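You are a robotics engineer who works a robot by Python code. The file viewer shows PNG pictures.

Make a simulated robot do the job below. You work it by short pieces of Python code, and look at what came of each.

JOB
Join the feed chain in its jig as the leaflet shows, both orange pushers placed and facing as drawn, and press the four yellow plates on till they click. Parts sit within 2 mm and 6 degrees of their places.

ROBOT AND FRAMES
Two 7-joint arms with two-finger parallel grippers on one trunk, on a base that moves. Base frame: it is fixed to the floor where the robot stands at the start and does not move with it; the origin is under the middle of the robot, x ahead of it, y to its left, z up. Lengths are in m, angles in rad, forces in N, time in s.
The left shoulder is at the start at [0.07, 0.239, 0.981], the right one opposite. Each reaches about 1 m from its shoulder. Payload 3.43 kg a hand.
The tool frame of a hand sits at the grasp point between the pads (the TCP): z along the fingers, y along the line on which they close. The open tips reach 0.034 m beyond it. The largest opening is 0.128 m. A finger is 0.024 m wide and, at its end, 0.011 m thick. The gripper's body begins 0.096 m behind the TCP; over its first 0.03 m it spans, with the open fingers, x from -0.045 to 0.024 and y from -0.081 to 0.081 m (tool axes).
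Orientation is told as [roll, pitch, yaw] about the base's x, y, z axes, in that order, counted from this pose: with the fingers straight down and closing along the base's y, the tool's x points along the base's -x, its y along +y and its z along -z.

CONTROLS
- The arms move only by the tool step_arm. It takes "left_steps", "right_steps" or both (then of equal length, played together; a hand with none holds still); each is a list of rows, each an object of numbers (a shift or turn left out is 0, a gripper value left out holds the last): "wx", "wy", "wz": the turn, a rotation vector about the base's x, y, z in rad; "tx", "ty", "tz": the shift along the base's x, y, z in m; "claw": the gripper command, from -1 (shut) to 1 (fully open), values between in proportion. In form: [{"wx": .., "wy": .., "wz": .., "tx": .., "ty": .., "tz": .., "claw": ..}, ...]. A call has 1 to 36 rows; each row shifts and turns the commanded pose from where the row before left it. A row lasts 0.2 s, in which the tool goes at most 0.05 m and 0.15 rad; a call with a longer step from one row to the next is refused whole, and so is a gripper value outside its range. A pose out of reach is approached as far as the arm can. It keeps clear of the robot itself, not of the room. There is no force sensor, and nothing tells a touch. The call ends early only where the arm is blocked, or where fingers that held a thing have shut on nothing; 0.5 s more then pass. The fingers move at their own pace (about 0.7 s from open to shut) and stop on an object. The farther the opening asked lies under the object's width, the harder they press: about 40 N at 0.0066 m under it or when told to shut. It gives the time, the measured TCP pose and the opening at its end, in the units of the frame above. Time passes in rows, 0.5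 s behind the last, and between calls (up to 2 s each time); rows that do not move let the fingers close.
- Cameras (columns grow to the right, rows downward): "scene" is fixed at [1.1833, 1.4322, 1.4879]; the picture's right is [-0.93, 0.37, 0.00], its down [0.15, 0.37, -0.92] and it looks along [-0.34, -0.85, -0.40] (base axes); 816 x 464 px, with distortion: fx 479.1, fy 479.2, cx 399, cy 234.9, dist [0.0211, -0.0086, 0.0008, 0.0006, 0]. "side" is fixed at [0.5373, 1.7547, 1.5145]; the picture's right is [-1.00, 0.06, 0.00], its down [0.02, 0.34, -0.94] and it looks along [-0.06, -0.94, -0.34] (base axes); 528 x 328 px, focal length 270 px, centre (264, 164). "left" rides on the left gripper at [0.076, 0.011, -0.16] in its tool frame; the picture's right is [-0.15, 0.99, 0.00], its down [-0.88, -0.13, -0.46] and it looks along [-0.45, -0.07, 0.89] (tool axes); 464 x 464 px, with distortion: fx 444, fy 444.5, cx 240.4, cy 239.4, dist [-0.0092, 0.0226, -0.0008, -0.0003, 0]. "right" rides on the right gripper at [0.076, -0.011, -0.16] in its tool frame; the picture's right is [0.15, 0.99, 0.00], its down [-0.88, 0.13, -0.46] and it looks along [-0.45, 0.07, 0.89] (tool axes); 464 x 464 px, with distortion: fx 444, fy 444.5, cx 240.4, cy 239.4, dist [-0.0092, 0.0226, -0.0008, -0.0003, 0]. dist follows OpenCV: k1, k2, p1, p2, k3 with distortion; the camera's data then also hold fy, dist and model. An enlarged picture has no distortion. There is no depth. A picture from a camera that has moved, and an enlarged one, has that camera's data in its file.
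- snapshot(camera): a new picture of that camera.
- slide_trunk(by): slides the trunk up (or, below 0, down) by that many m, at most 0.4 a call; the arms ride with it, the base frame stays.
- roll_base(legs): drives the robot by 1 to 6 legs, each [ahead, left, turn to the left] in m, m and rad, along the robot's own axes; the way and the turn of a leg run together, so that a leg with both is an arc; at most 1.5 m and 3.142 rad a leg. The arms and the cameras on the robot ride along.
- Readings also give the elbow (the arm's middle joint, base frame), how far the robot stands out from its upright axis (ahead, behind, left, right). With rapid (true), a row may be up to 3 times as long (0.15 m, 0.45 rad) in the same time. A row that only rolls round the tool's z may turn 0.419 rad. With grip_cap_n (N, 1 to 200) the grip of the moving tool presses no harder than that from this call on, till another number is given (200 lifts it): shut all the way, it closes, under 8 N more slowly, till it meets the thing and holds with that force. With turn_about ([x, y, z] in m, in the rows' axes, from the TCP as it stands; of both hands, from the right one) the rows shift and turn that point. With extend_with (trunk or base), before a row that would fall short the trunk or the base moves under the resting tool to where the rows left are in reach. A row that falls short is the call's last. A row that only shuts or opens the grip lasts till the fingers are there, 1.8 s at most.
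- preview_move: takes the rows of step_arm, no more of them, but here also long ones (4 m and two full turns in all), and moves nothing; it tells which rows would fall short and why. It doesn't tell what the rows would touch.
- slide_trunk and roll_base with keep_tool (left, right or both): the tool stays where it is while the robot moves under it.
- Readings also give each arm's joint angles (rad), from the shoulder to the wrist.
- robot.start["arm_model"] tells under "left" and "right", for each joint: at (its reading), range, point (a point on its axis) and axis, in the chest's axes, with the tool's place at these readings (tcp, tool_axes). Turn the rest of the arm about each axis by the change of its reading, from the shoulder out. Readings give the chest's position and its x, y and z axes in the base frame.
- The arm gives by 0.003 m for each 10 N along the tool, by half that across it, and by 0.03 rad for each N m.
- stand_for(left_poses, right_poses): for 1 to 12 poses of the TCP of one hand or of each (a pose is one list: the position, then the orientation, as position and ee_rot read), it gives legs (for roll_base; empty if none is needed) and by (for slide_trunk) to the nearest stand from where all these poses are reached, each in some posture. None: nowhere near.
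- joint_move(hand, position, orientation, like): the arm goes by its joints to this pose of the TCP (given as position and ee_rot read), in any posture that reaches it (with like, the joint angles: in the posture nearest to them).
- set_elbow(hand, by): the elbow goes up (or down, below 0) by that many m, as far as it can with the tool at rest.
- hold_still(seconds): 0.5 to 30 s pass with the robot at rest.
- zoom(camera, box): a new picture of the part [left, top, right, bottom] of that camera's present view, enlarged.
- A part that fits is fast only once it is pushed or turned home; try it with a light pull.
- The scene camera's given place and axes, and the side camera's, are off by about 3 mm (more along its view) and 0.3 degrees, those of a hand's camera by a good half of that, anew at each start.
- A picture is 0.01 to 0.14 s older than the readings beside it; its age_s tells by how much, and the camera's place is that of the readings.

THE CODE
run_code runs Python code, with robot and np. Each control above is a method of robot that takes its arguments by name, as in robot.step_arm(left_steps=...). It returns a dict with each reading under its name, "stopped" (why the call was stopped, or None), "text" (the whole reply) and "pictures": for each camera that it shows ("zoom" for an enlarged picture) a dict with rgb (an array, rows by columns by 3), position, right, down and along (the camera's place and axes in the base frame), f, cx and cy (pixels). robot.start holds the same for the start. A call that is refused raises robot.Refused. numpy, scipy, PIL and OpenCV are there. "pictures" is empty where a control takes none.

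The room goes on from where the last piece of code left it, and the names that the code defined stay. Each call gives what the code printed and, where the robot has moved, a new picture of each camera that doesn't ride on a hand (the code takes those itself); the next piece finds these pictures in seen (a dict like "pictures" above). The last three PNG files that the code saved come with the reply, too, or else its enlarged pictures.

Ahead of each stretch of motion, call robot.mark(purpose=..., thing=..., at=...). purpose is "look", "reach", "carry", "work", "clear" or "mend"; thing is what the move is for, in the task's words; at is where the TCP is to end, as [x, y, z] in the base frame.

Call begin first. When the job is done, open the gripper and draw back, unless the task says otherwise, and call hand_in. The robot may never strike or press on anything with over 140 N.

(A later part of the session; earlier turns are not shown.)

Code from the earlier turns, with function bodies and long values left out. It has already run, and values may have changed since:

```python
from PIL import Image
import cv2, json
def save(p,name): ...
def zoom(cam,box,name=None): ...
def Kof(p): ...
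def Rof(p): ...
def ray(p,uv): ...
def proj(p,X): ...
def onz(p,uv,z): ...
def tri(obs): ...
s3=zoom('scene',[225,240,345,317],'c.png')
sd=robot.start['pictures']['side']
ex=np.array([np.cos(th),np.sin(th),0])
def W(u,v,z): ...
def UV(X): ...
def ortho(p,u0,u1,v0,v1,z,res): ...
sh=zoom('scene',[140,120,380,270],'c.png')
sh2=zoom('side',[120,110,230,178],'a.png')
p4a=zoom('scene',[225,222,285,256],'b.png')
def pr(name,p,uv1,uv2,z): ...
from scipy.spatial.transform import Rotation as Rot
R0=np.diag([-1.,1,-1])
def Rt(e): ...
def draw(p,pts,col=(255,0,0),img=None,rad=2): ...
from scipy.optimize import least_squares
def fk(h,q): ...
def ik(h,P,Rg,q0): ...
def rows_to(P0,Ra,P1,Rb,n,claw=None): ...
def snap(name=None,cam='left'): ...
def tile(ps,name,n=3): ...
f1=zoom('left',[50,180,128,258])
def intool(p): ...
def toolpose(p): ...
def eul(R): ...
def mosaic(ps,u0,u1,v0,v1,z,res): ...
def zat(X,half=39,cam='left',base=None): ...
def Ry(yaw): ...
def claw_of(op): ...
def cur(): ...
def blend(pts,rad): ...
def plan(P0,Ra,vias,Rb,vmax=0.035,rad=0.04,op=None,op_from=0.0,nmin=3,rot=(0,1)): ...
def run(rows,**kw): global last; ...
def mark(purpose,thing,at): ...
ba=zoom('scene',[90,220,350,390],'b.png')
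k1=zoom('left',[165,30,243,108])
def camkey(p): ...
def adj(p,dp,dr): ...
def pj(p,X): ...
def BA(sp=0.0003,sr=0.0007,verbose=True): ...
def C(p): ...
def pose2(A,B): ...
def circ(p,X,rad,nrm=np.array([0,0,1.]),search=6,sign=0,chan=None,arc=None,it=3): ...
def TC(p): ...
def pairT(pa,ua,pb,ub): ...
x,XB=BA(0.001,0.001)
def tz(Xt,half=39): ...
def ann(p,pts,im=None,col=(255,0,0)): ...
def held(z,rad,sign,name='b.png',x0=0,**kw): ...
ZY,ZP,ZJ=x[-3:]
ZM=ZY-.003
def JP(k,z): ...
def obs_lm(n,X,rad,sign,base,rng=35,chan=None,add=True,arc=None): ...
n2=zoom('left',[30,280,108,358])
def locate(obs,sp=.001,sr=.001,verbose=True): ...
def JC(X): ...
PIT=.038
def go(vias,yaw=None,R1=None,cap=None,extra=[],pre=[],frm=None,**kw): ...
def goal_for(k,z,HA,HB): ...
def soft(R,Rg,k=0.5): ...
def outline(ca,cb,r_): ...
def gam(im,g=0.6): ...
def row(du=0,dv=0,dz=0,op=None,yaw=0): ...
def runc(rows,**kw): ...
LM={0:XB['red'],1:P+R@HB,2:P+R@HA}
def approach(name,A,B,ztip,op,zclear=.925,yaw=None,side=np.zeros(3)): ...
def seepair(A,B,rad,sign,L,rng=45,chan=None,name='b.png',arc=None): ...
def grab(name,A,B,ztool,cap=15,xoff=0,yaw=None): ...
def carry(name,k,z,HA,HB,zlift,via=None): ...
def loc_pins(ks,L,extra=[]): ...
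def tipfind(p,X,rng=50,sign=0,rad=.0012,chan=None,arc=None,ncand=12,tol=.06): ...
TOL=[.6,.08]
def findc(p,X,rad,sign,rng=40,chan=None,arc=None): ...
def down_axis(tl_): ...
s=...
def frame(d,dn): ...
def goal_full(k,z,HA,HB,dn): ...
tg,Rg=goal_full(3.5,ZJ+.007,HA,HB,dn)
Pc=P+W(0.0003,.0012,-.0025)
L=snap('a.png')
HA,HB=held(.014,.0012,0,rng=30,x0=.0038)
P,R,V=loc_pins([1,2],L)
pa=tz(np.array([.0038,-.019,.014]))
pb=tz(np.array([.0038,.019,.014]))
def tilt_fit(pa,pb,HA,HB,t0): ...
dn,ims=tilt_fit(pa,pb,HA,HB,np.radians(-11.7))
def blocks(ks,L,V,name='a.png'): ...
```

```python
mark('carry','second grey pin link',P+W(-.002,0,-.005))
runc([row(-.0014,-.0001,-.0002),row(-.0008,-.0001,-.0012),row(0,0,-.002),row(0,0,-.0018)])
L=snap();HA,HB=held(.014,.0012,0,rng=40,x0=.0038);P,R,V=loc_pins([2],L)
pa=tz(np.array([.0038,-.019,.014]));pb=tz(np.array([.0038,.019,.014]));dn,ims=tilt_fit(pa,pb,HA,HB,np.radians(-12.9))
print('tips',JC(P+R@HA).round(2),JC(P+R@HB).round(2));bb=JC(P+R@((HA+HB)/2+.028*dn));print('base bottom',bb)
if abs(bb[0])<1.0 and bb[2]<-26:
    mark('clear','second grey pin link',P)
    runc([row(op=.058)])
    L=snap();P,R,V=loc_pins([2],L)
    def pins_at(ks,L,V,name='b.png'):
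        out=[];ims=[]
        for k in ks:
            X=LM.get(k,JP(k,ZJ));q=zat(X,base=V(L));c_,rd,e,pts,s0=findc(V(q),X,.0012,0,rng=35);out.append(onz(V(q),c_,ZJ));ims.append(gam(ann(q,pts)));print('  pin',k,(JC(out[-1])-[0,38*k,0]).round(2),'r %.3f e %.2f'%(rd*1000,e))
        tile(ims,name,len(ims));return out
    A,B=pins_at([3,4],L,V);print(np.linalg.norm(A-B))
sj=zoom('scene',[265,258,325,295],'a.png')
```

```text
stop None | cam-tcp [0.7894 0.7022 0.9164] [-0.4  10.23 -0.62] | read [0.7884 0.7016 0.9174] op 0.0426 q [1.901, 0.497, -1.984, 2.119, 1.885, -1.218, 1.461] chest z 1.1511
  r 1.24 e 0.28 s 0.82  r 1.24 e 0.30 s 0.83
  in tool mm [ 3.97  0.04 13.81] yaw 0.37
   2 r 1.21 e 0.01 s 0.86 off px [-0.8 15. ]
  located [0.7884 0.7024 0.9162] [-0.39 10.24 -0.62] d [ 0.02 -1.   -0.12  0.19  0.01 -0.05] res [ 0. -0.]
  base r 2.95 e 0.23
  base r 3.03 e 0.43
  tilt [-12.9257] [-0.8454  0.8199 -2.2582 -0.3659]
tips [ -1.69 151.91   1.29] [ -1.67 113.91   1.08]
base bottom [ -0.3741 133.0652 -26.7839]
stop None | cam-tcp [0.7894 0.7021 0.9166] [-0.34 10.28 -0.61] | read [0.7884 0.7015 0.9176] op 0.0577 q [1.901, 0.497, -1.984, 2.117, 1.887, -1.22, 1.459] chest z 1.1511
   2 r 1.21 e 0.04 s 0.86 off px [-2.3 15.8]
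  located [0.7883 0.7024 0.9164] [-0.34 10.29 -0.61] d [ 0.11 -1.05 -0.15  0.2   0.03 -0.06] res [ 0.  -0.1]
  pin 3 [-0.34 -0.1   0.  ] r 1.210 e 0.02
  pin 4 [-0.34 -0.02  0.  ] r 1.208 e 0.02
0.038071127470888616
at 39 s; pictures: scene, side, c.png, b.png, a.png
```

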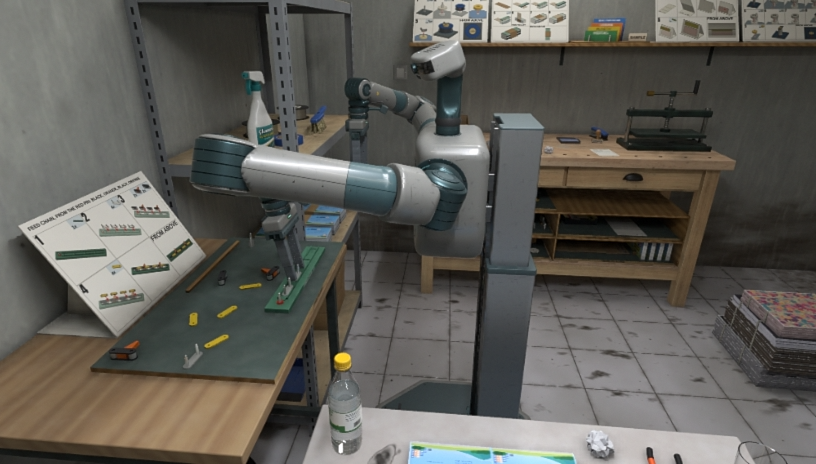

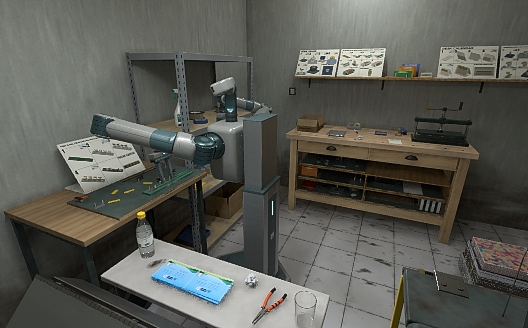

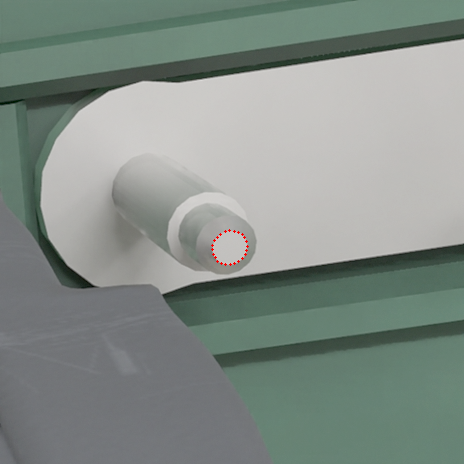

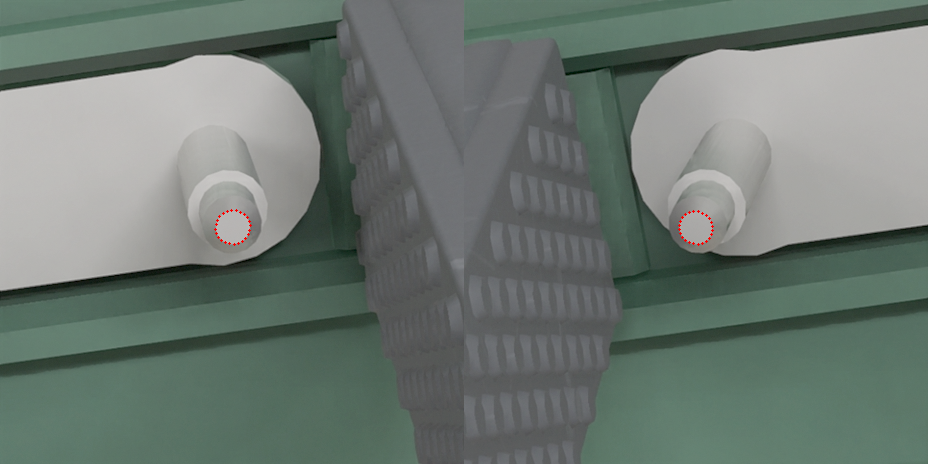

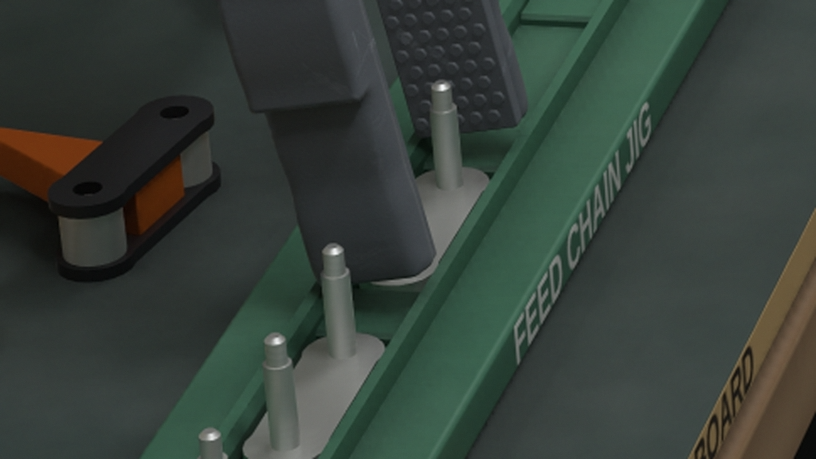

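```python
LM[3],LM[4]=A,B;TOL[:]=[.35,.07]
L=approach('third grey pin link',XB['P3a'],XB['P3b'],ZP+.008,.064,zclear=.93)
A,B=seepair(XB['P3a'],XB['P3b'],.0012,0,L)
```

```text
stop None | cam-tcp [0.8928 1.0552 0.9326] [ 0.22  0.19 -5.01] | read [0.8928 1.0557 0.9332] op 0.0641 q [1.993, 1.147, -2.086, 1.82, 1.702, -1.408, 0.531] chest z 1.1524
  rows 18 err mm [-1.23  0.68  0.61] deg [0.23 0.17 0.05] act-cmd [0.8276 0.9094 0.9423]
   a r 1.22 e 0.02 s 0.73 off px [-5.1 10.3]
   b r 1.22 e 0.05 s 0.69 off px [-3.1  7.7]
  pose (array([0.8942, 1.0542, 0.8916]), np.float64(-4.739649364590767), np.float64(0.037999999999999964)) expected z 0.89
at 44 s; pictures: scene, side, a.png, b.png
```

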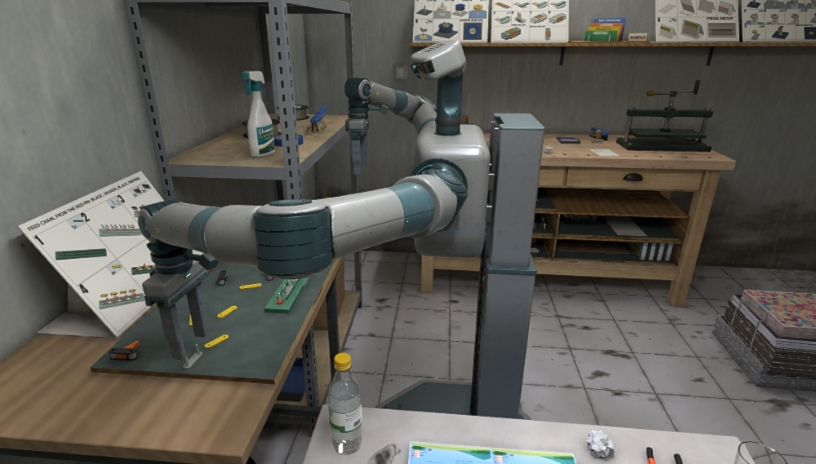

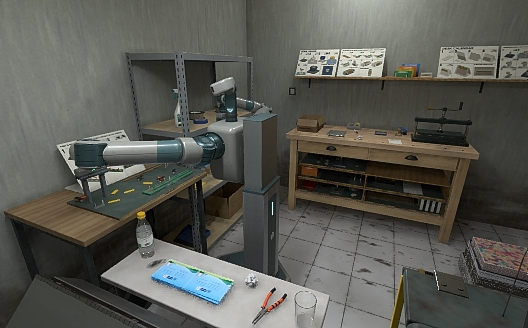

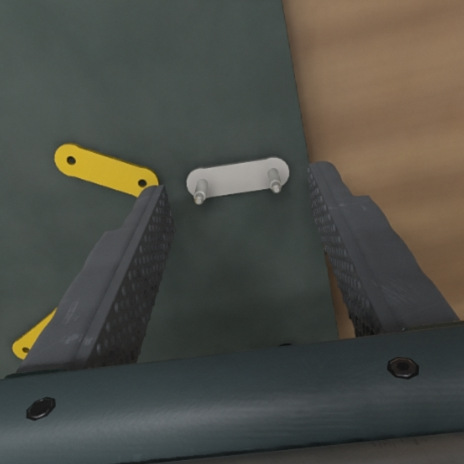

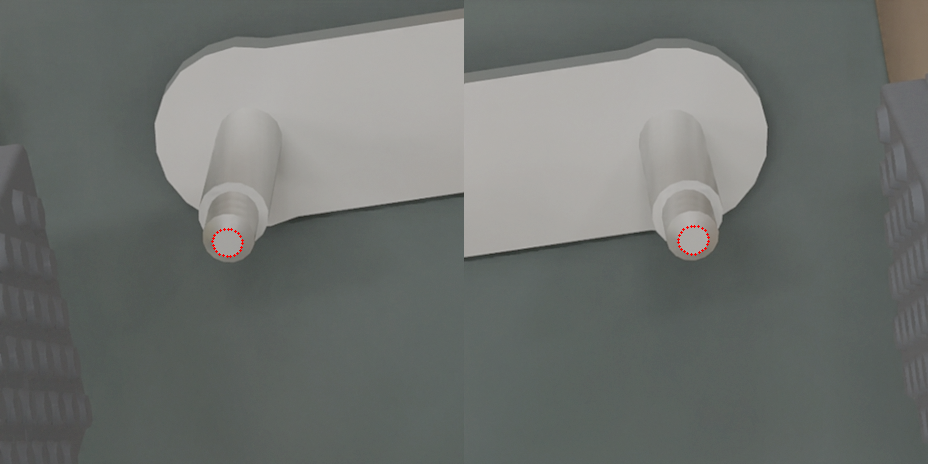

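```python
def sane(HA,HB,z):
    c=(HA+HB)/2;assert abs(c[0])<.003 and abs(c[1])<.001 and abs(c[2]-z)<.003 and abs(HA[0]-HB[0])<.0015,(HA,HB)
o=grab('third grey pin link',A,B,.017)
assert 0.041<o['left_opening']<0.045
HA,HB=held(.016,.0012,0,rng=40);sane(HA,HB,.016)
L=carry('third grey pin link',5.5,ZJ+.008,HA,HB,.062)
HA,HB=held(.016,.0012,0,rng=40)
P,R,V=loc_pins([4],L)
print('pins',JC(P+R@HA).round(2),JC(P+R@HB).round(2))
blocks([6.5,8.5],L,V,'c.png')
```

```text
stop None | cam-tcp [0.8966 1.052  0.9084] [ 0.14  0.23 -4.98] | read [0.8933 1.0524 0.9094] op 0.0427 q [1.944, 1.14, -2.087, 1.817, 1.677, -1.368, 0.539] chest z 1.1523
  rows 4 err mm [ 2.41 -2.18 -0.26] deg [ 0.05  0.13 -0.24] act-cmd [0.83   0.9072 0.942 ]
  r 1.20 e 0.01 s 0.72  r 1.20 e 0.04 s 0.73
  in tool mm [ 0.67  0.15 17.38] yaw 0.37
stop None | cam-tcp [0.7824 0.6262 0.927 ] [ 0.15  0.14 -0.17] | read [0.7822 0.6273 0.9292] op 0.0427 q [1.941, 0.305, -1.943, 2.159, 1.738, -1.173, 1.749] chest z 1.1513
  rows 22 err mm [-1.82  0.1  -0.56] deg [0.15 0.14 0.36] act-cmd [0.8282 0.9073 0.9415]
  r 1.20 e 0.02 s 0.70  r 1.20 e 0.02 s 0.71
  in tool mm [ 0.62  0.14 17.37] yaw 0.39
   4 r 1.21 e 0.03 s 0.78 off px [-10.9  -4.3]
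  located [0.7827 0.627  0.9273] [ 0.15  0.14 -0.17] d [ 0.73  0.33 -0.17 -0.06  0.15  0.03] res [0. 0.]
pins [ -1.35 227.15   7.7 ] [ -1.59 189.15   7.81]
at 53 s; pictures: scene, side, a.png, b.png, c.png
```

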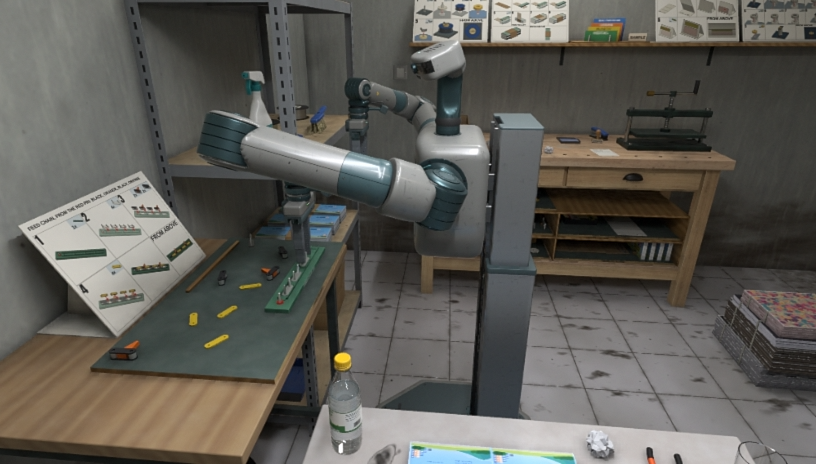

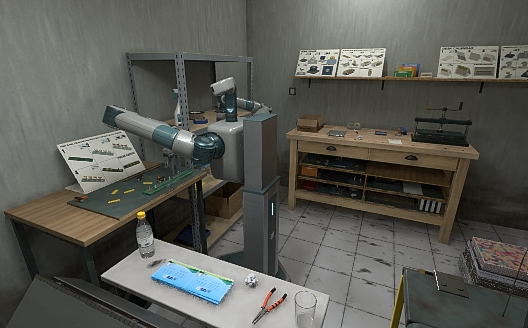

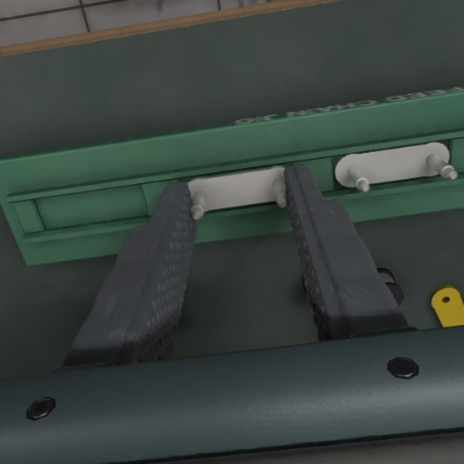

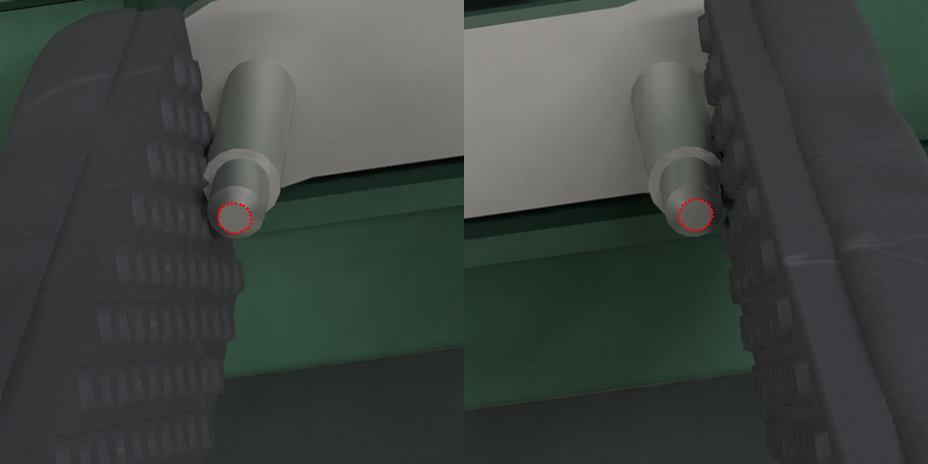

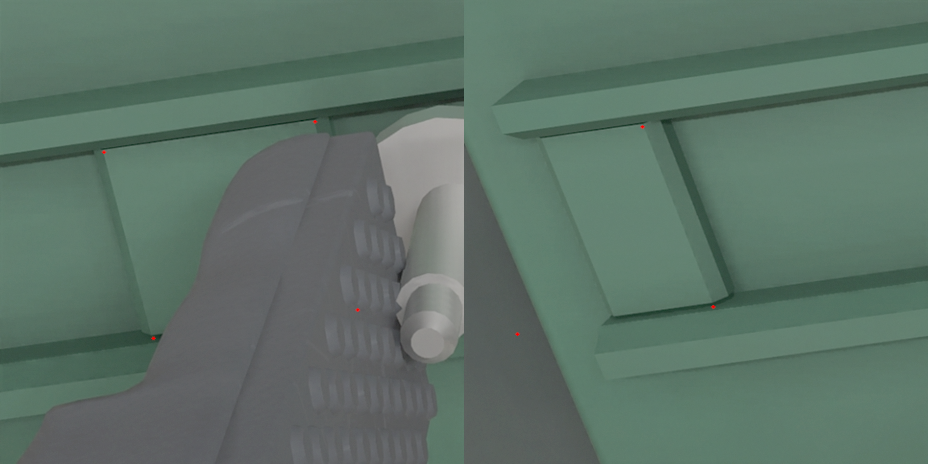

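```python
def down_to(k,dz,HA,HB,P,R,across=-.00025,along=0,vmax=.003):
    tg,Rg=goal_for(k,ZJ+dz,HA,HB);tg=tg+W(across,-along,0);Rg2=soft(R,Rg,.3);tg=tg+(Rg-Rg2)@((HA+HB)/2)
    go([np.r_[tg[:2],tg[2]+(P[2]-tg[2])*.55],tg],R1=Rg2,frm=(P,R),vmax=vmax,nmin=2)
    return snap()
def set_pinlink(name,k,HA,HB,P,R):
    ref=[k-2,k-1]
    for dz in(.0038,.0002):
        L=down_to(k+.5,dz,HA,HB,P,R);hc=(HA+HB)/2
        HA,HB=held(hc[2],.0012,0,rng=30,x0=hc[0]);P,R,V=loc_pins(ref[1:],L)
        e=JC(P+R@((HA+HB)/2))-[0,38*(k+.5),0];print('link off',e.round(2))
    assert abs(e[0]+.25)<.7 and abs(e[1])<.7 and e[2]<1.5
    mark('clear',name,P);runc([row(op=.060)])
    L=snap();HA,HB=held(hc[2],.0012,0,rng=30,x0=hc[0]);P,R,V=loc_pins(ref[1:],L)
    print('by pitch',JC(P+R@HB).round(2),JC(P+R@HA).round(2))
    LM[k],LM[k+1]=pins_at([k,k+1],L,V);return L,P,R,V
def pins_at(ks,L,V,name='b.png'):
    out=[];ims=[]
    for k in ks:
        X=LM.get(k,JP(k,ZJ));q=zat(X,base=V(L));c_,rd,e,pts,s0=findc(V(q),X,.0012,0,rng=35);out.append(onz(V(q),c_,ZJ));ims.append(gam(ann(q,pts)));print('  pin',k,(JC(out[-1])-[0,38*k,0]).round(2),'r %.3f e %.2f'%(rd*1000,e))
    tile(ims,name,len(ims));return out
P,R,V=loc_pins([3,4],L)
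L,P,R,V=set_pinlink('third grey pin link',5,HA,HB,P,R)
sj=zoom('scene',[255,245,345,310],'a.png')
```

```text
3 r 1.20 e 0.03 s 0.64 off px [-11.  -4.]
   4 r 1.21 e 0.04 s 0.78 off px [-10.9  -4.3]
  located [0.7828 0.627  0.9271] [ 0.15  0.14 -0.16] d [ 0.77  0.31 -0.02 -0.07  0.15 -0.13] res [-0.1 -0.2  0.1  0.2]
stop None | cam-tcp [0.7834 0.6277 0.9237] [-0.14 -0.3  -0.52] | read [0.7827 0.6271 0.9245] op 0.0427 q [1.936, 0.307, -1.948, 2.164, 1.719, -1.166, 1.751] chest z 1.1513
  rows 2 err mm [-0.46  1.63  0.39] deg [-0.25 -0.39  0.02] act-cmd [0.8281 0.9097 0.942 ]
  r 1.20 e 0.03 s 0.69  r 1.21 e 0.03 s 0.69
  in tool mm [ 0.63  0.15 17.35] yaw 0.36
   4 r 1.21 e 0.03 s 0.76 off px [6.4 0.6]
  located [0.7834 0.6273 0.9236] [-0.15 -0.3  -0.52] d [-0.41 -0.06  0.11  0.01 -0.09 -0.01] res [-0. -0.]
link off [-0.67 -1.14  4.09]
stop None | cam-tcp [0.783  0.6262 0.9204] [-0.04 -0.24 -0.61] | read [0.7825 0.6259 0.9211] op 0.0427 q [1.929, 0.3, -1.95, 2.161, 1.712, -1.164, 1.754] chest z 1.1513
  rows 2 err mm [-0.8   0.03  0.72] deg [ 0.06 -0.04 -0.09] act-cmd [0.8273 0.9093 0.9426]
  r 1.20 e 0.03 s 0.69  r 1.21 e 0.01 s 0.69
  in tool mm [ 0.63  0.16 17.34] yaw 0.37
   4 r 1.21 e 0.02 s 0.74 off px [ 9.9 -2.8]
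  located [0.7832 0.6255 0.9203] [-0.05 -0.24 -0.61] d [-0.62  0.17  0.21 -0.04 -0.13 -0.  ] res [-0.  0.]
link off [-0.89  0.63  0.83]
stop None | cam-tcp [0.7829 0.626  0.9206] [ 0.05 -0.19 -0.62] | read [0.7824 0.6257 0.9213] op 0.0598 q [1.929, 0.3, -1.95, 2.159, 1.716, -1.166, 1.752] chest z 1.1513
  r 1.20 e 0.02 s 0.72  r 1.21 e 0.07 s 0.69
  in tool mm [ 0.35  0.23 17.79] yaw 0.34
   4 r 1.21 e 0.02 s 0.77 off px [10.2 -3.1]
  located [0.783  0.6253 0.9205] [ 0.04 -0.19 -0.63] d [-0.64  0.19  0.21 -0.04 -0.13 -0.  ] res [-0.  0.]
by pitch [ -0.7  190.76   0.6 ] [ -0.79 228.76   0.58]
  pin 5 [-0.46  0.74  0.  ] r 1.213 e 0.02
  pin 6 [-0.54  0.86  0.  ] r 1.210 e 0.02
at 55 s; pictures: scene, side, c.png, b.png, a.png
```

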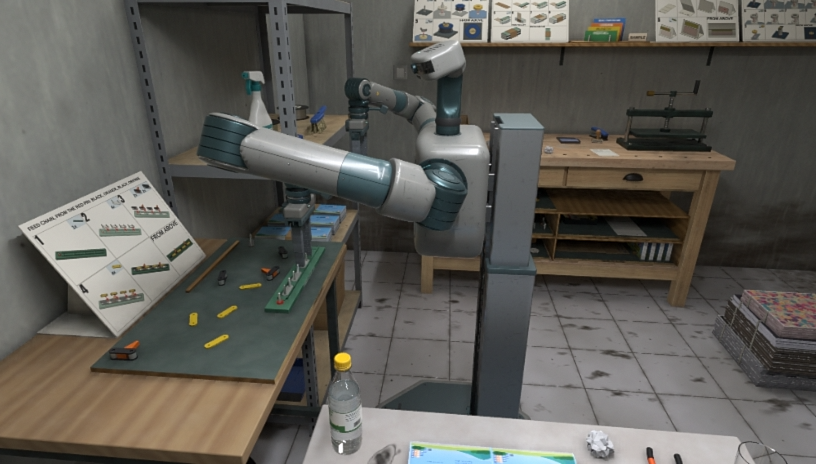

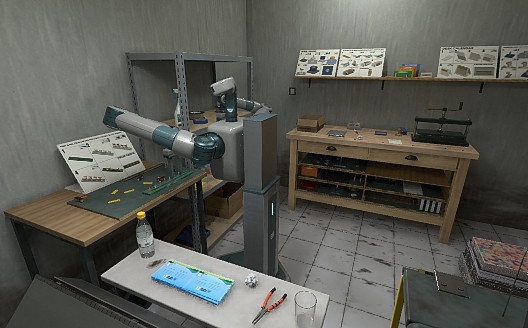

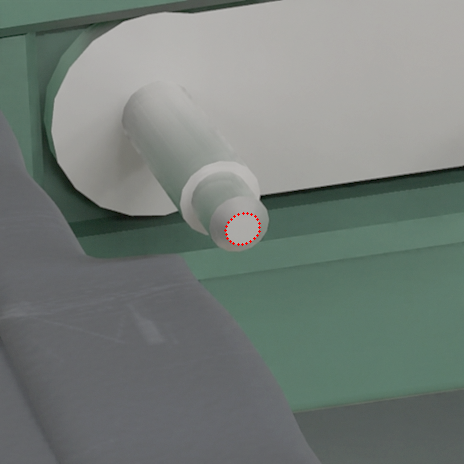

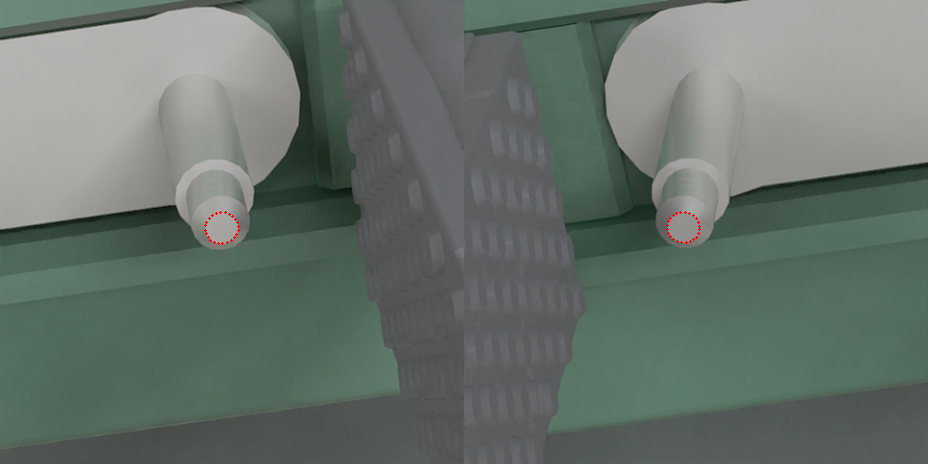

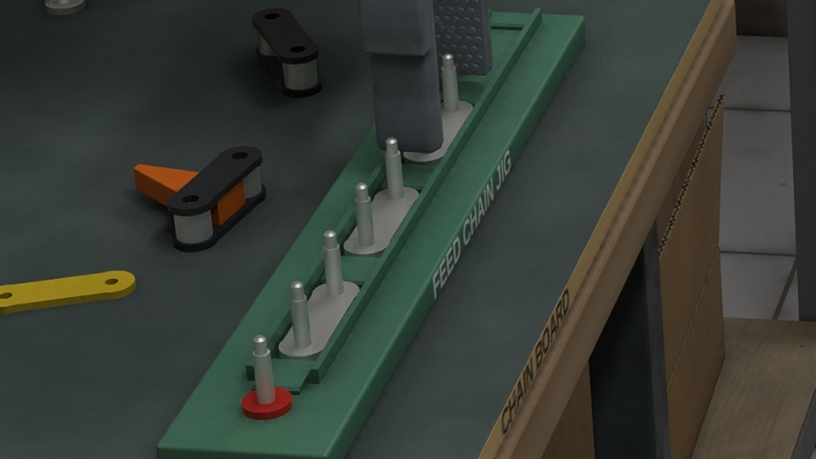

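```python
def plane_pins(ks,L,V,pairs):
    """pin tips in this view, scaled by the known pitch of the given pairs"""
    pts=dict(zip(ks,pins_at(ks,L,V)));o_=V(L)['position'];k=np.mean([PIT/np.linalg.norm(pts[a_]-pts[b_]) for a_,b_ in pairs])
    pts={i:o_+(p-o_)*k for i,p in pts.items()}
    for i in ks[:-1]:print('   gap',i,i+1,(JC(pts[i+1])-JC(pts[i])).round(2))
    return pts
pp=plane_pins([4,5,6],L,V,[(5,6)])
ZI=ZM+.020
ims=[]
for p,uv in((n2,(198,266)),(f1,(630/1.6,229/1.6))):
    c_,rd,e,pts=circ(C(p),onz(C(p),uv,ZI),.0032,search=5,sign=0);print(c_,rd,e);ims.append(cv2.resize(gam(ann(p,pts[::3]),.45)[int(c_[1])-70:int(c_[1])+70,int(c_[0])-70:int(c_[0])+70],None,fx=4,fy=4,interpolation=cv2.INTER_CUBIC))
tile(ims,'a.png',2)
print(UV(tri([(C(n2),(198,266)),(C(s3),(356,160))])[0]),UV(tri([(C(f1),(630/1.6,229/1.6)),(C(s3),(314,197))])[0]),ZM)
q=zat(LM[5],base=V(L))
for nm,dz,r0,sg,arc in(('shoulder',.006,.0029,-1,lambda E:E[:,1]<5),('tip cyl',.001,.00215,0,lambda E:E[:,1]>5)):
    c_,rd,e,pts=circ(V(q),LM[5]-[0,0,dz],r0,search=6,sign=sg,arc=arc);print(nm,rd,e,c_,proj(V(q),LM[5]-[0,0,dz]))
```

```text
pin 4 [-0.35 -0.03  0.  ] r 1.212 e 0.02
  pin 5 [-0.46  0.74  0.  ] r 1.211 e 0.03
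  pin 6 [-0.56  0.87  0.  ] r 1.209 e 0.05
   gap 4 5 [-0.1  38.64  0.  ]
   gap 5 6 [-0.1 38.   0. ]
[197.3827 266.1202] 0.003179823064055725 0.25171213194983527
[392.3153 142.8371] 0.003169455946682405 0.12509401340116844
[0.8521 0.6616 0.8812] [0.8591 0.6999 0.8813] 0.8619438700779737
shoulder 0.0029158466873699393 0.1630800131295465 [224.5841 200.0291] [224.7605 200.8128]
tip cyl 0.0021301941542386893 0.12474722228717908 [230.7361 226.5899] [230.75   226.6683]
at 55 s; pictures: b.png, a.png
```

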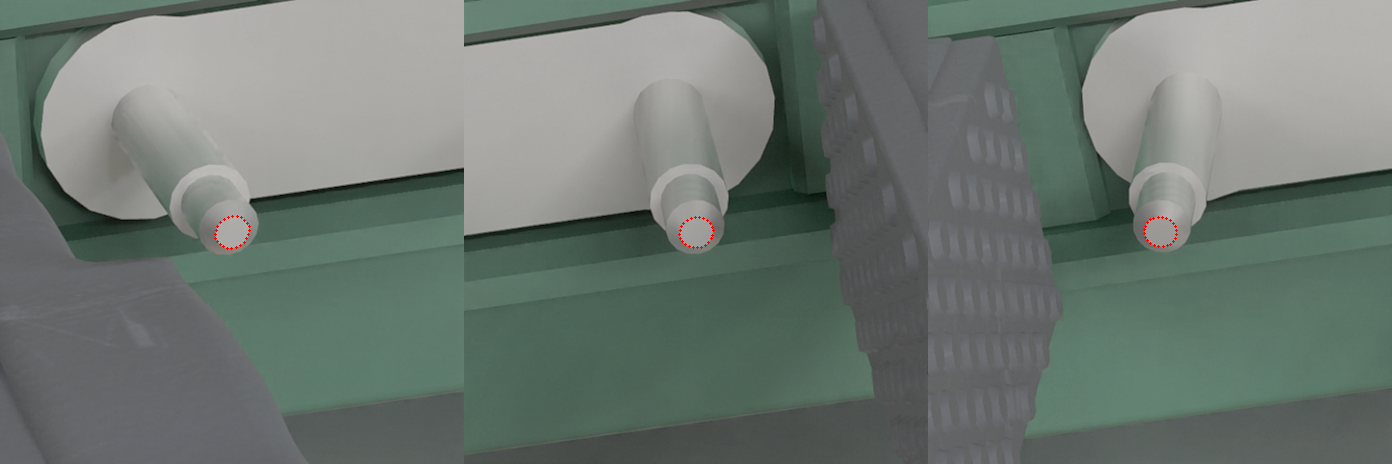

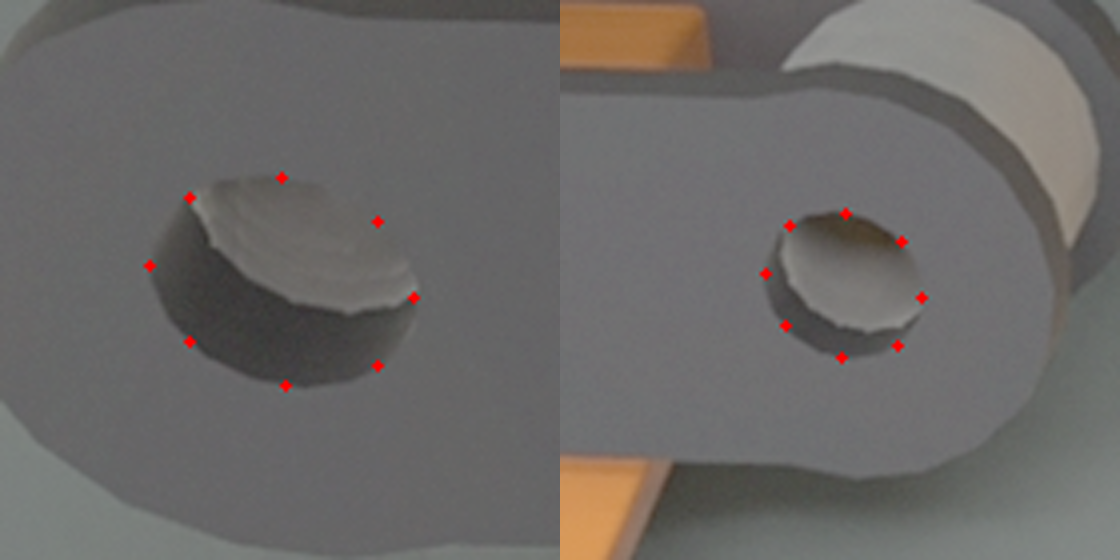

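```python
mark('work','third grey pin link',P)
hc=np.array([.00035,.0002,.0178])
runc([row(.0001,.0007,0)])
HA,HB=held(hc[2],.0012,0,rng=30,x0=hc[0])
robot.hold_still(seconds=0.7);print(eul(cur()[1]))
HA,HB=held(hc[2],.0012,0,rng=30,x0=hc[0])
```

```text
stop None | cam-tcp [0.7847 0.6257 0.9203] [ 0.04 -0.2  -0.6 ] | read [0.7833 0.6251 0.9205] op 0.0598 q [1.927, 0.3, -1.951, 2.157, 1.714, -1.166, 1.751] chest z 1.1513
  r 1.21 e 0.01 s 0.71  r 1.22 e 0.02 s 0.68
  in tool mm [ 1.17  0.12 17.17] yaw 0.32
[ 0.0339 -0.2016 -0.5954]
  r 1.21 e 0.02 s 0.70  r 1.22 e 0.00 s 0.70
  in tool mm [ 1.27  0.04 17.01] yaw 0.31
at 56 s; pictures: scene, side, b.png
```

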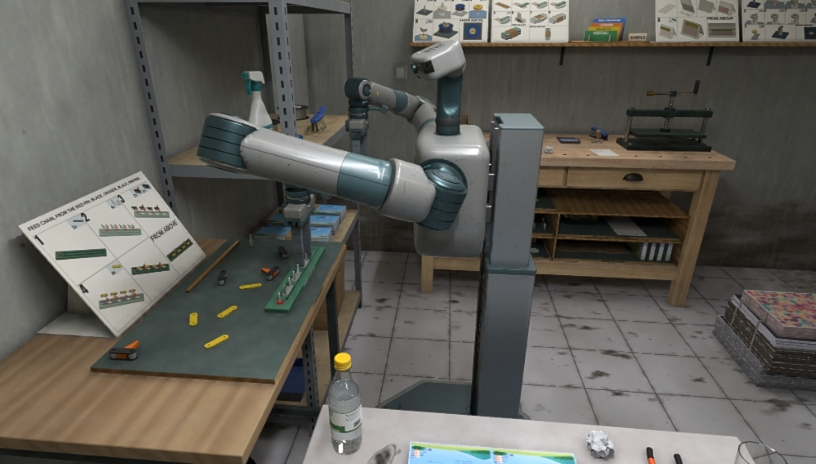

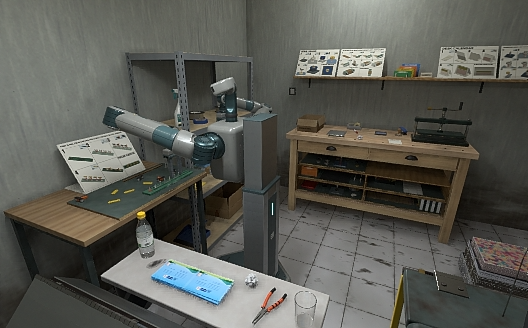

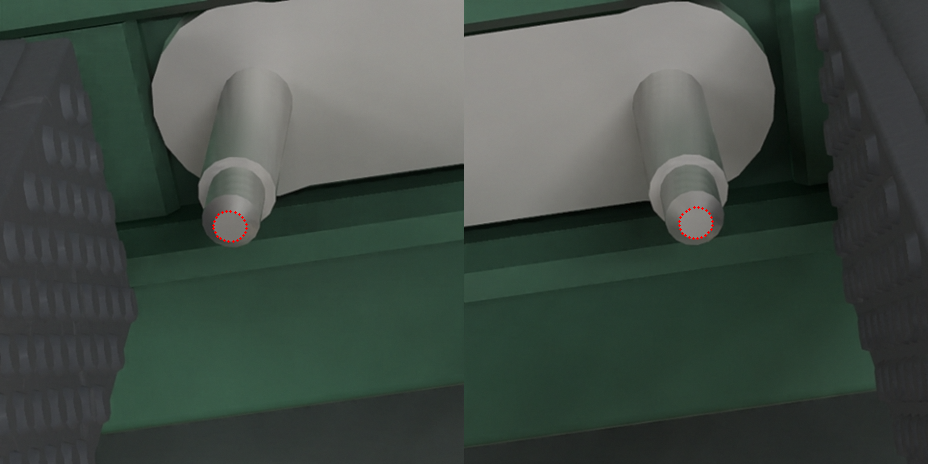

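```python
runc([row(0,.0005,0)])
HA,HB=held(.017,.0012,0,rng=30,x0=.001)
if -.00075<(HA+HB)[1]/2<-.00025:
    runc([{'claw':-1},row(op=.060)],grip_cap_n=10)
    L=snap();P,R,V=loc_pins([4],L);pp=plane_pins([4,5,6],L,V,[(5,6)])
```

```text
stop None | cam-tcp [0.7836 0.6263 0.9199] [ 0.06 -0.12 -0.69] | read [0.7845 0.6261 0.9207] op 0.0598 q [1.927, 0.302, -1.951, 2.159, 1.714, -1.166, 1.751] chest z 1.1513
  r 1.20 e 0.01 s 0.71  r 1.21 e 0.03 s 0.71
  in tool mm [ 1.01 -0.92 17.18] yaw 0.3
at 56 s; pictures: scene, side, b.png
```

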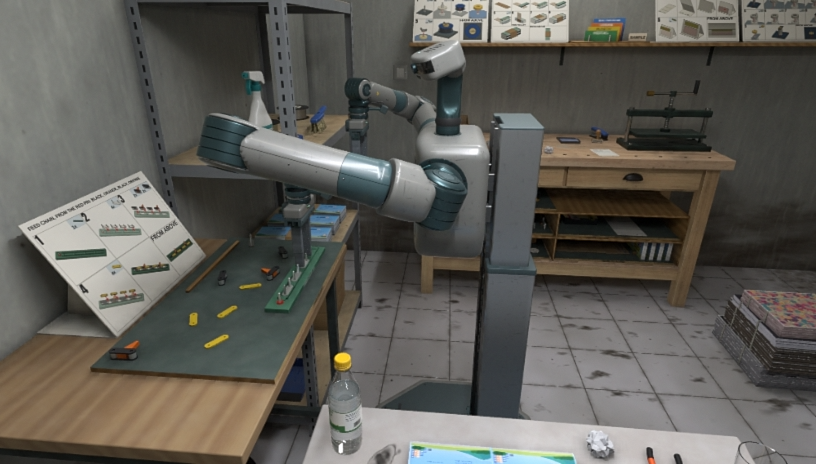

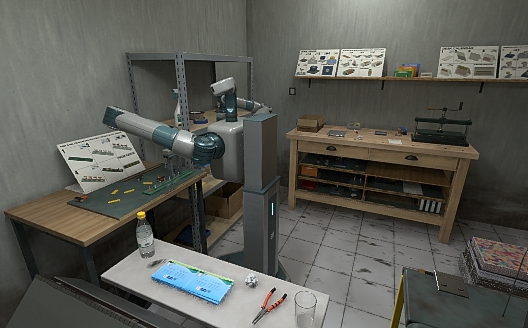

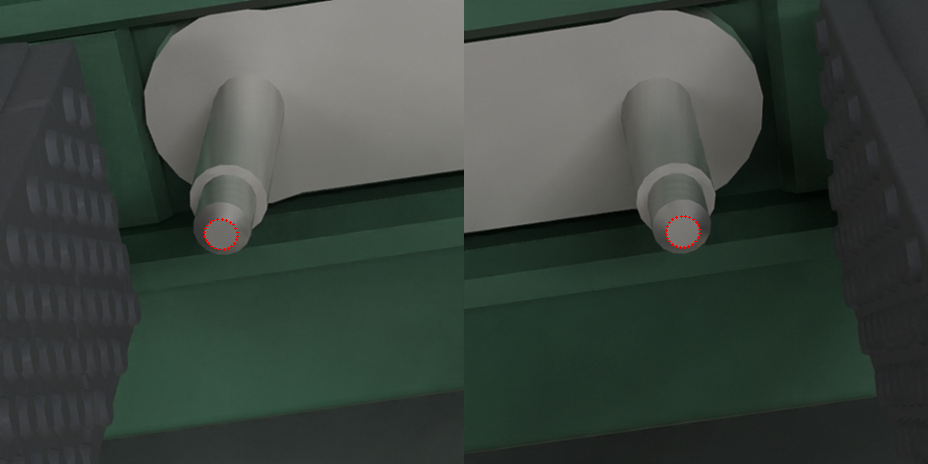

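```python
QS=np.radians(.1)
S_={'A':[1.929,0.3,-1.95,2.159,1.716,-1.166,1.752],'B':[1.927,0.3,-1.951,2.157,1.714,-1.166,1.751],'C':[1.927,0.302,-1.951,2.159,1.714,-1.166,1.751],
'h1':[1.941,0.305,-1.943,2.159,1.738,-1.173,1.749],'h2':[1.936,0.307,-1.948,2.164,1.719,-1.166,1.751],'h3':[1.929,0.3,-1.95,2.161,1.712,-1.164,1.754]}
for k,q in S_.items():
    q=np.array(q);qq=np.round(q/QS)*QS;p_,R_,_=fk('left',qq);print(k,(q/QS).round(1),(p_*1000).round(2),np.degrees(Rot.from_matrix(R_@R0).as_euler('xyz')).round(2))
q=np.round(np.array(S_['C'])/QS)*QS;p0,R0_,_=fk('left',q)
for i in range(7):
    d=np.zeros(7);d[i]=QS;p_,R_,_=fk('left',q+d);print(i+1,((p_+R_[:,2]*.017-p0-R0_[:,2]*.017)*1000).round(2),np.degrees(Rot.from_matrix(R_@R0_.T).as_rotvec()).round(2))
allq=np.array([2.419,0.808,-2.021,2.145,2.15,-1.456,1.171,2.028,1.002,-2.072,2.178,1.703,-1.346,-0.094,2.005,1.145,-2.135,2.175,1.63,-1.33,-0.056,2.002,-2.131,1.632,-1.333,2.023,0.681,-2.08,2.316,1.693,-1.182,1.524,2.011,0.682,-2.091,2.323,1.663,-1.176,1.534]+sum(S_.values(),[]))
steps=np.linspace(.0012,.0025,130001);sc_=np.cos(2*np.pi*allq[None]/steps[:,None]).mean(1);print(steps[sc_.argmax()],sc_.max())
```

```text
A [ 1105.2   171.9 -1117.3  1237.    983.2  -668.1  1003.8] [ 437.11   23.94 -226.64] [-0.02 -0.62 -0.73]
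B [ 1104.1   171.9 -1117.8  1235.9   982.   -668.1  1003.2] [ 437.81   24.26 -227.7 ] [ 0.03 -0.61 -0.74]
C [ 1104.1   173.  -1117.8  1237.    982.   -668.1  1003.2] [ 437.44   24.91 -227.68] [ 0.02 -0.58 -0.74]
h1 [ 1112.1   174.8 -1113.3  1237.    995.8  -672.1  1002.1] [ 436.31   25.58 -219.65] [ 0.13 -0.33 -0.27]
h2 [ 1109.2   175.9 -1116.1  1239.9   984.9  -668.1  1003.2] [ 437.17   25.91 -223.33] [-0.15 -0.76 -0.68]
h3 [ 1105.2   171.9 -1117.3  1238.2   980.9  -666.9  1005. ] [ 437.05   23.57 -226.74] [-0.13 -0.74 -0.8 ]
1 [ 0.43 -0.    0.65] [-0.  -0.1 -0. ]
2 [0.35 0.46 0.13] [-0.04 -0.    0.09]
3 [ 0.   -0.6   0.53] [-0.09 -0.03 -0.03]
4 [-0.73  0.19 -0.11] [ 0.02  0.04 -0.09]
5 [-0.4   0.08 -0.  ] [0.02 0.09 0.04]
6 [-0.08 -0.43 -0.  ] [-0.1   0.02 -0.  ]
7 [ 0. -0.  0.] [-0.  -0.   0.1]
0.0023415800000000002 0.6197476523818665
at 56 s; pictures: none, as the robot has not moved
```

```python
runc([row(op=.0447)],grip_cap_n=7)
L=snap();P,R,V=loc_pins([4],L);pp=plane_pins([4,5,6],L,V,[(5,6)])
```

```text
stop None | cam-tcp [0.7839 0.6271 0.9182] [-0.33 -0.1  -0.61] | read [0.7843 0.6261 0.9204] op 0.0451 q [1.925, 0.305, -1.951, 2.159, 1.714, -1.164, 1.749] chest z 1.1513
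   4 r 1.20 e 0.04 s 0.73 off px [-0.8 -3. ]
  located [0.7841 0.6271 0.9183] [-0.33 -0.1  -0.61] d [ 0.06  0.2   0.01 -0.04  0.01  0.01] res [0. 0.]
  pin 4 [-0.35 -0.03  0.  ] r 1.201 e 0.01
  pin 5 [-0.43 -0.28  0.  ] r 1.205 e 0.03
  pin 6 [-0.49 -0.45  0.  ] r 1.200 e 0.03
   gap 4 5 [-0.08 37.93  0.  ]
   gap 5 6 [-0.06 38.    0.  ]
at 57 s; pictures: scene, side, c.png, b.png
```

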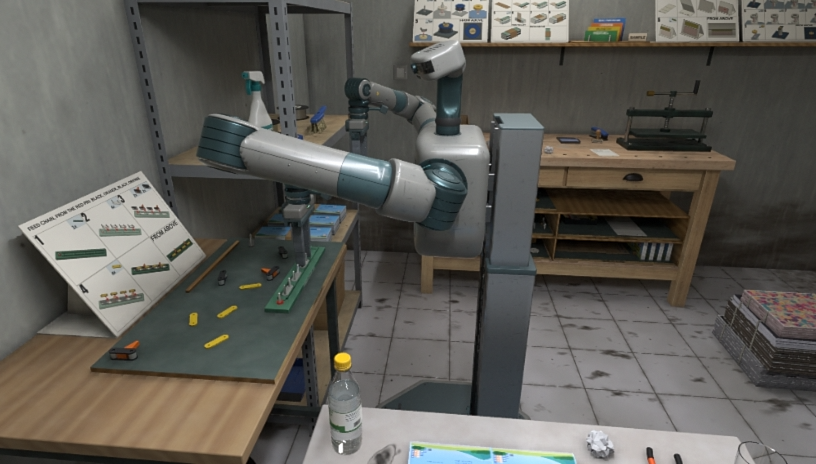

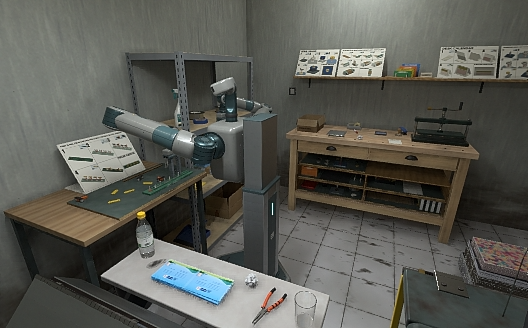

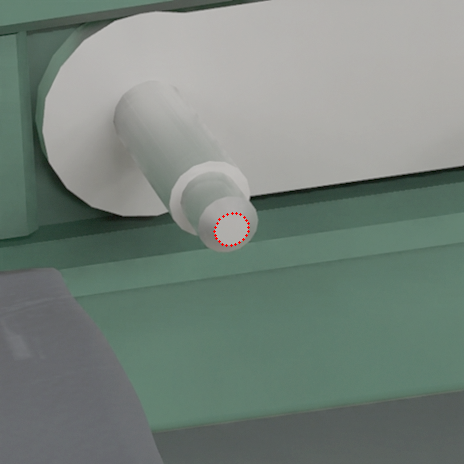

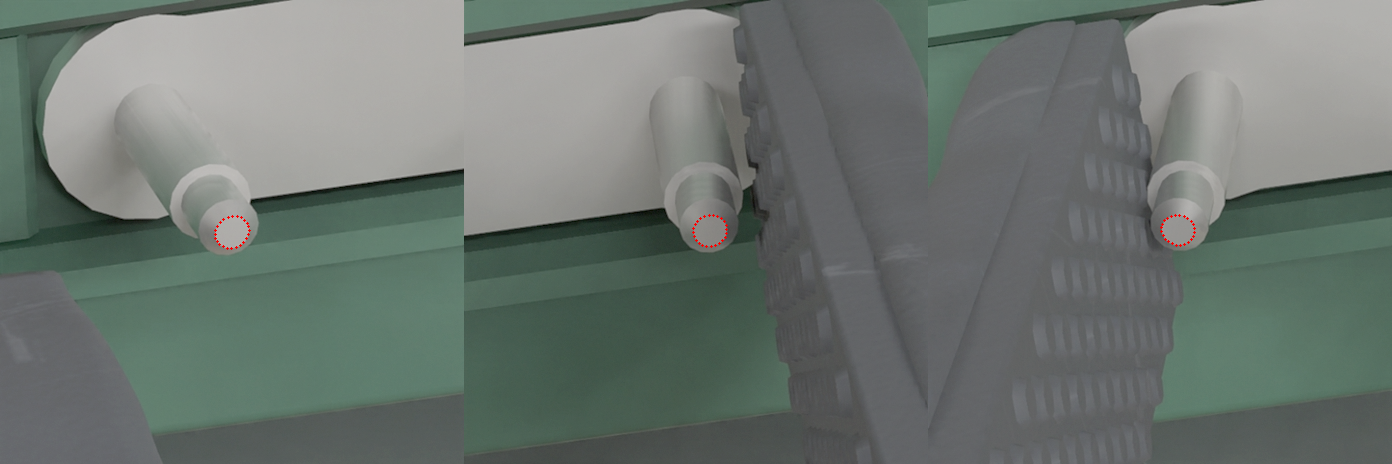

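```python
d_=LM[4]-pp[4]
for k in(5,6):LM[k]=pp[k]+d_
for o_ in [[(sh,(482,143)),(sh2,(298,111))],[(sh,(129,135)),(sh2,(101,86))],[(sh,(484,183)),(sh2,(301,138))],[(sh,(529,136)),(sh2,(338,109))]]:
    X,rs=tri([(C(p),uv) for p,uv in o_]);print(UV(X),rs[0])
c,yw,_=pose2(XB['P4a'],XB['P4b']);print(c,yw)
# half width of the gripper body from the scene picture taken over the first link
P1_,R1_=toolpose(k1)
im=None
for y in(.05,.06,.07):im=draw(C(ba),[P1_+R1_@np.array([xx,s*y,z]) for s in(-1,1) for xx,z in((.02,-.097),(.02,-.135))],img=im,rad=1.2)
Image.fromarray(cv2.resize(gam(im[0:160,330:630]),None,fx=4,fy=4,interpolation=cv2.INTER_CUBIC)).save('a.png')
P,R=cur();q=zat(P+[0,0,.15],half=45,cam='side',base=C(sd))
im=None
for y in(.05,.06,.07):im=draw(C(q),[P+R@np.array([xx,s*y,z]) for s in(-1,1) for xx,z in((.02,-.097),(.02,-.135),(0,-.236))],img=im,rad=1.)
Image.fromarray(cv2.resize(gam(im),None,fx=2.5,fy=2.5,interpolation=cv2.INTER_CUBIC)).save('b.png')
print('strip',[UV(onz(C(p4a),uv,ZM+.008)) for uv in((160,250),(197,253))])
```

```text
[0.8878 0.4157 1.0984] 0.0015029365256429075
[1.267  0.4063 1.0959] 0.0008455874092770329
[0.8907 0.4123 1.0572] 6.669152452574058e-05
[0.8513 0.3755 1.0962] 0.001516256533994674
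[0.9993 0.4755 0.89  ] 22.306399939101503
strip [array([1.0472, 0.4739, 0.8699]), array([1.0379, 0.4747, 0.8699])]
at 57 s; pictures: a.png, b.png
```

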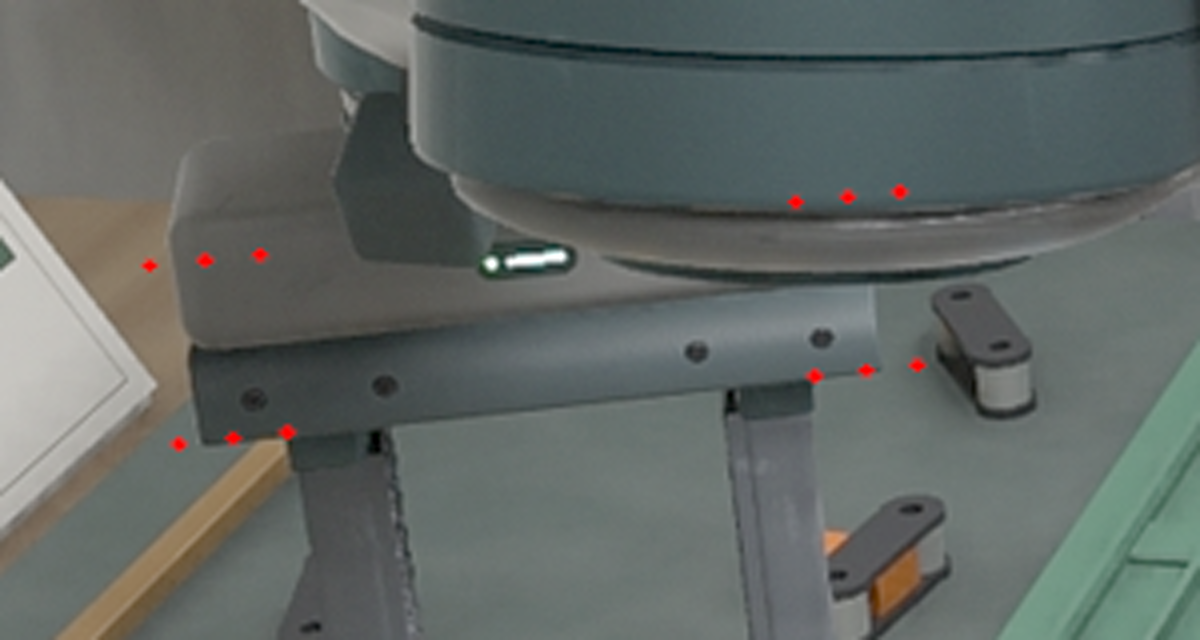

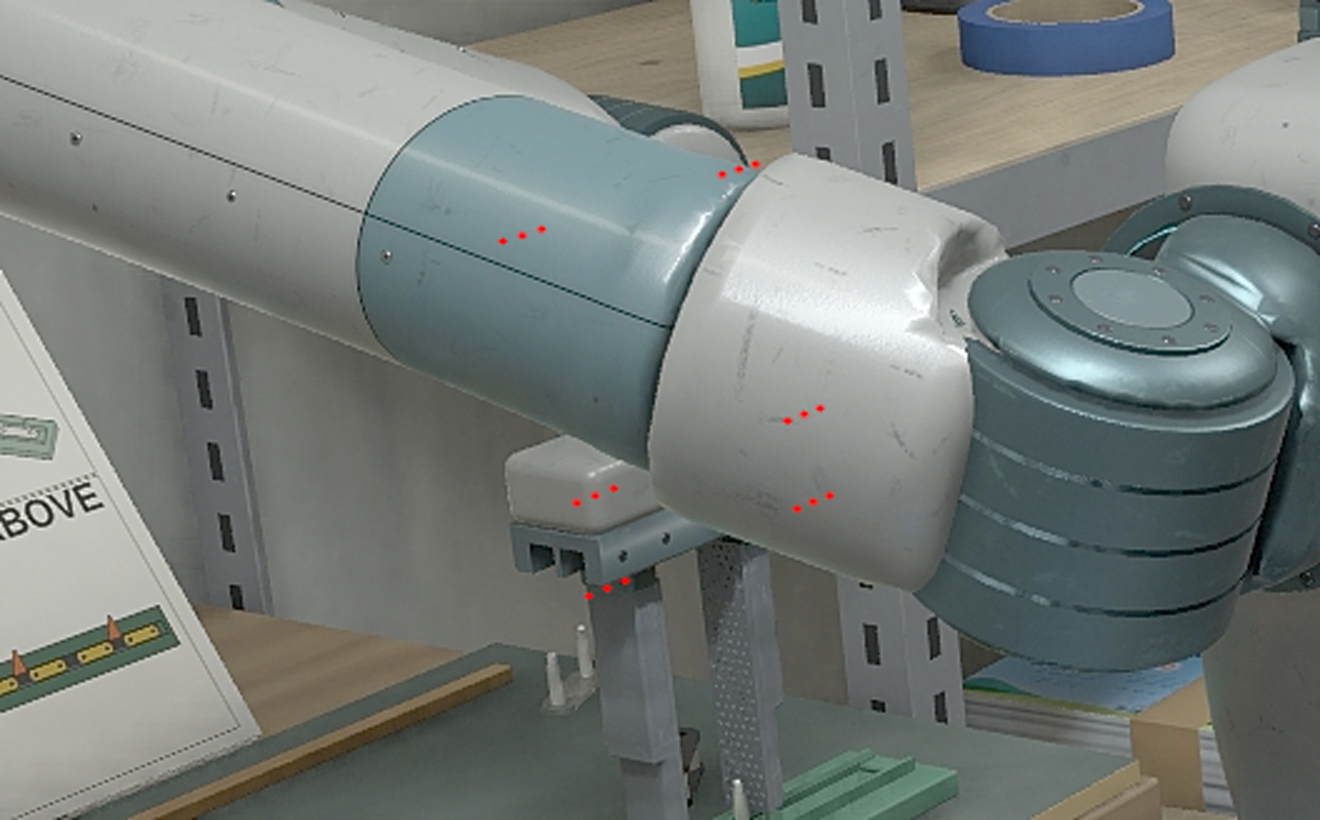

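```python
rp=snap(cam='right')
pts=[W(.8513,.413,z) for z in np.arange(.3,1.11,.05)]
Image.fromarray(cv2.resize(draw(rp,pts,rad=1),None,fx=1.6,fy=1.6)).save('a.png')
rz=zat(W(.8513,.413,.72),cam='right',base=rp,half=55);Image.fromarray(cv2.resize(gam(draw(rz,[W(.8513,.423,z) for z in np.arange(.3,1.11,.05)],(0,255,0),draw(rz,pts,rad=1),1)),None,fx=1.6,fy=1.6)).save('b.png')
tile([draw(C(sh),pts,rad=1)[:328,250:778],draw(C(sh2),pts,rad=1)],'c.png',2)
```

```text
at 57 s; pictures: a.png, b.png, c.png
```

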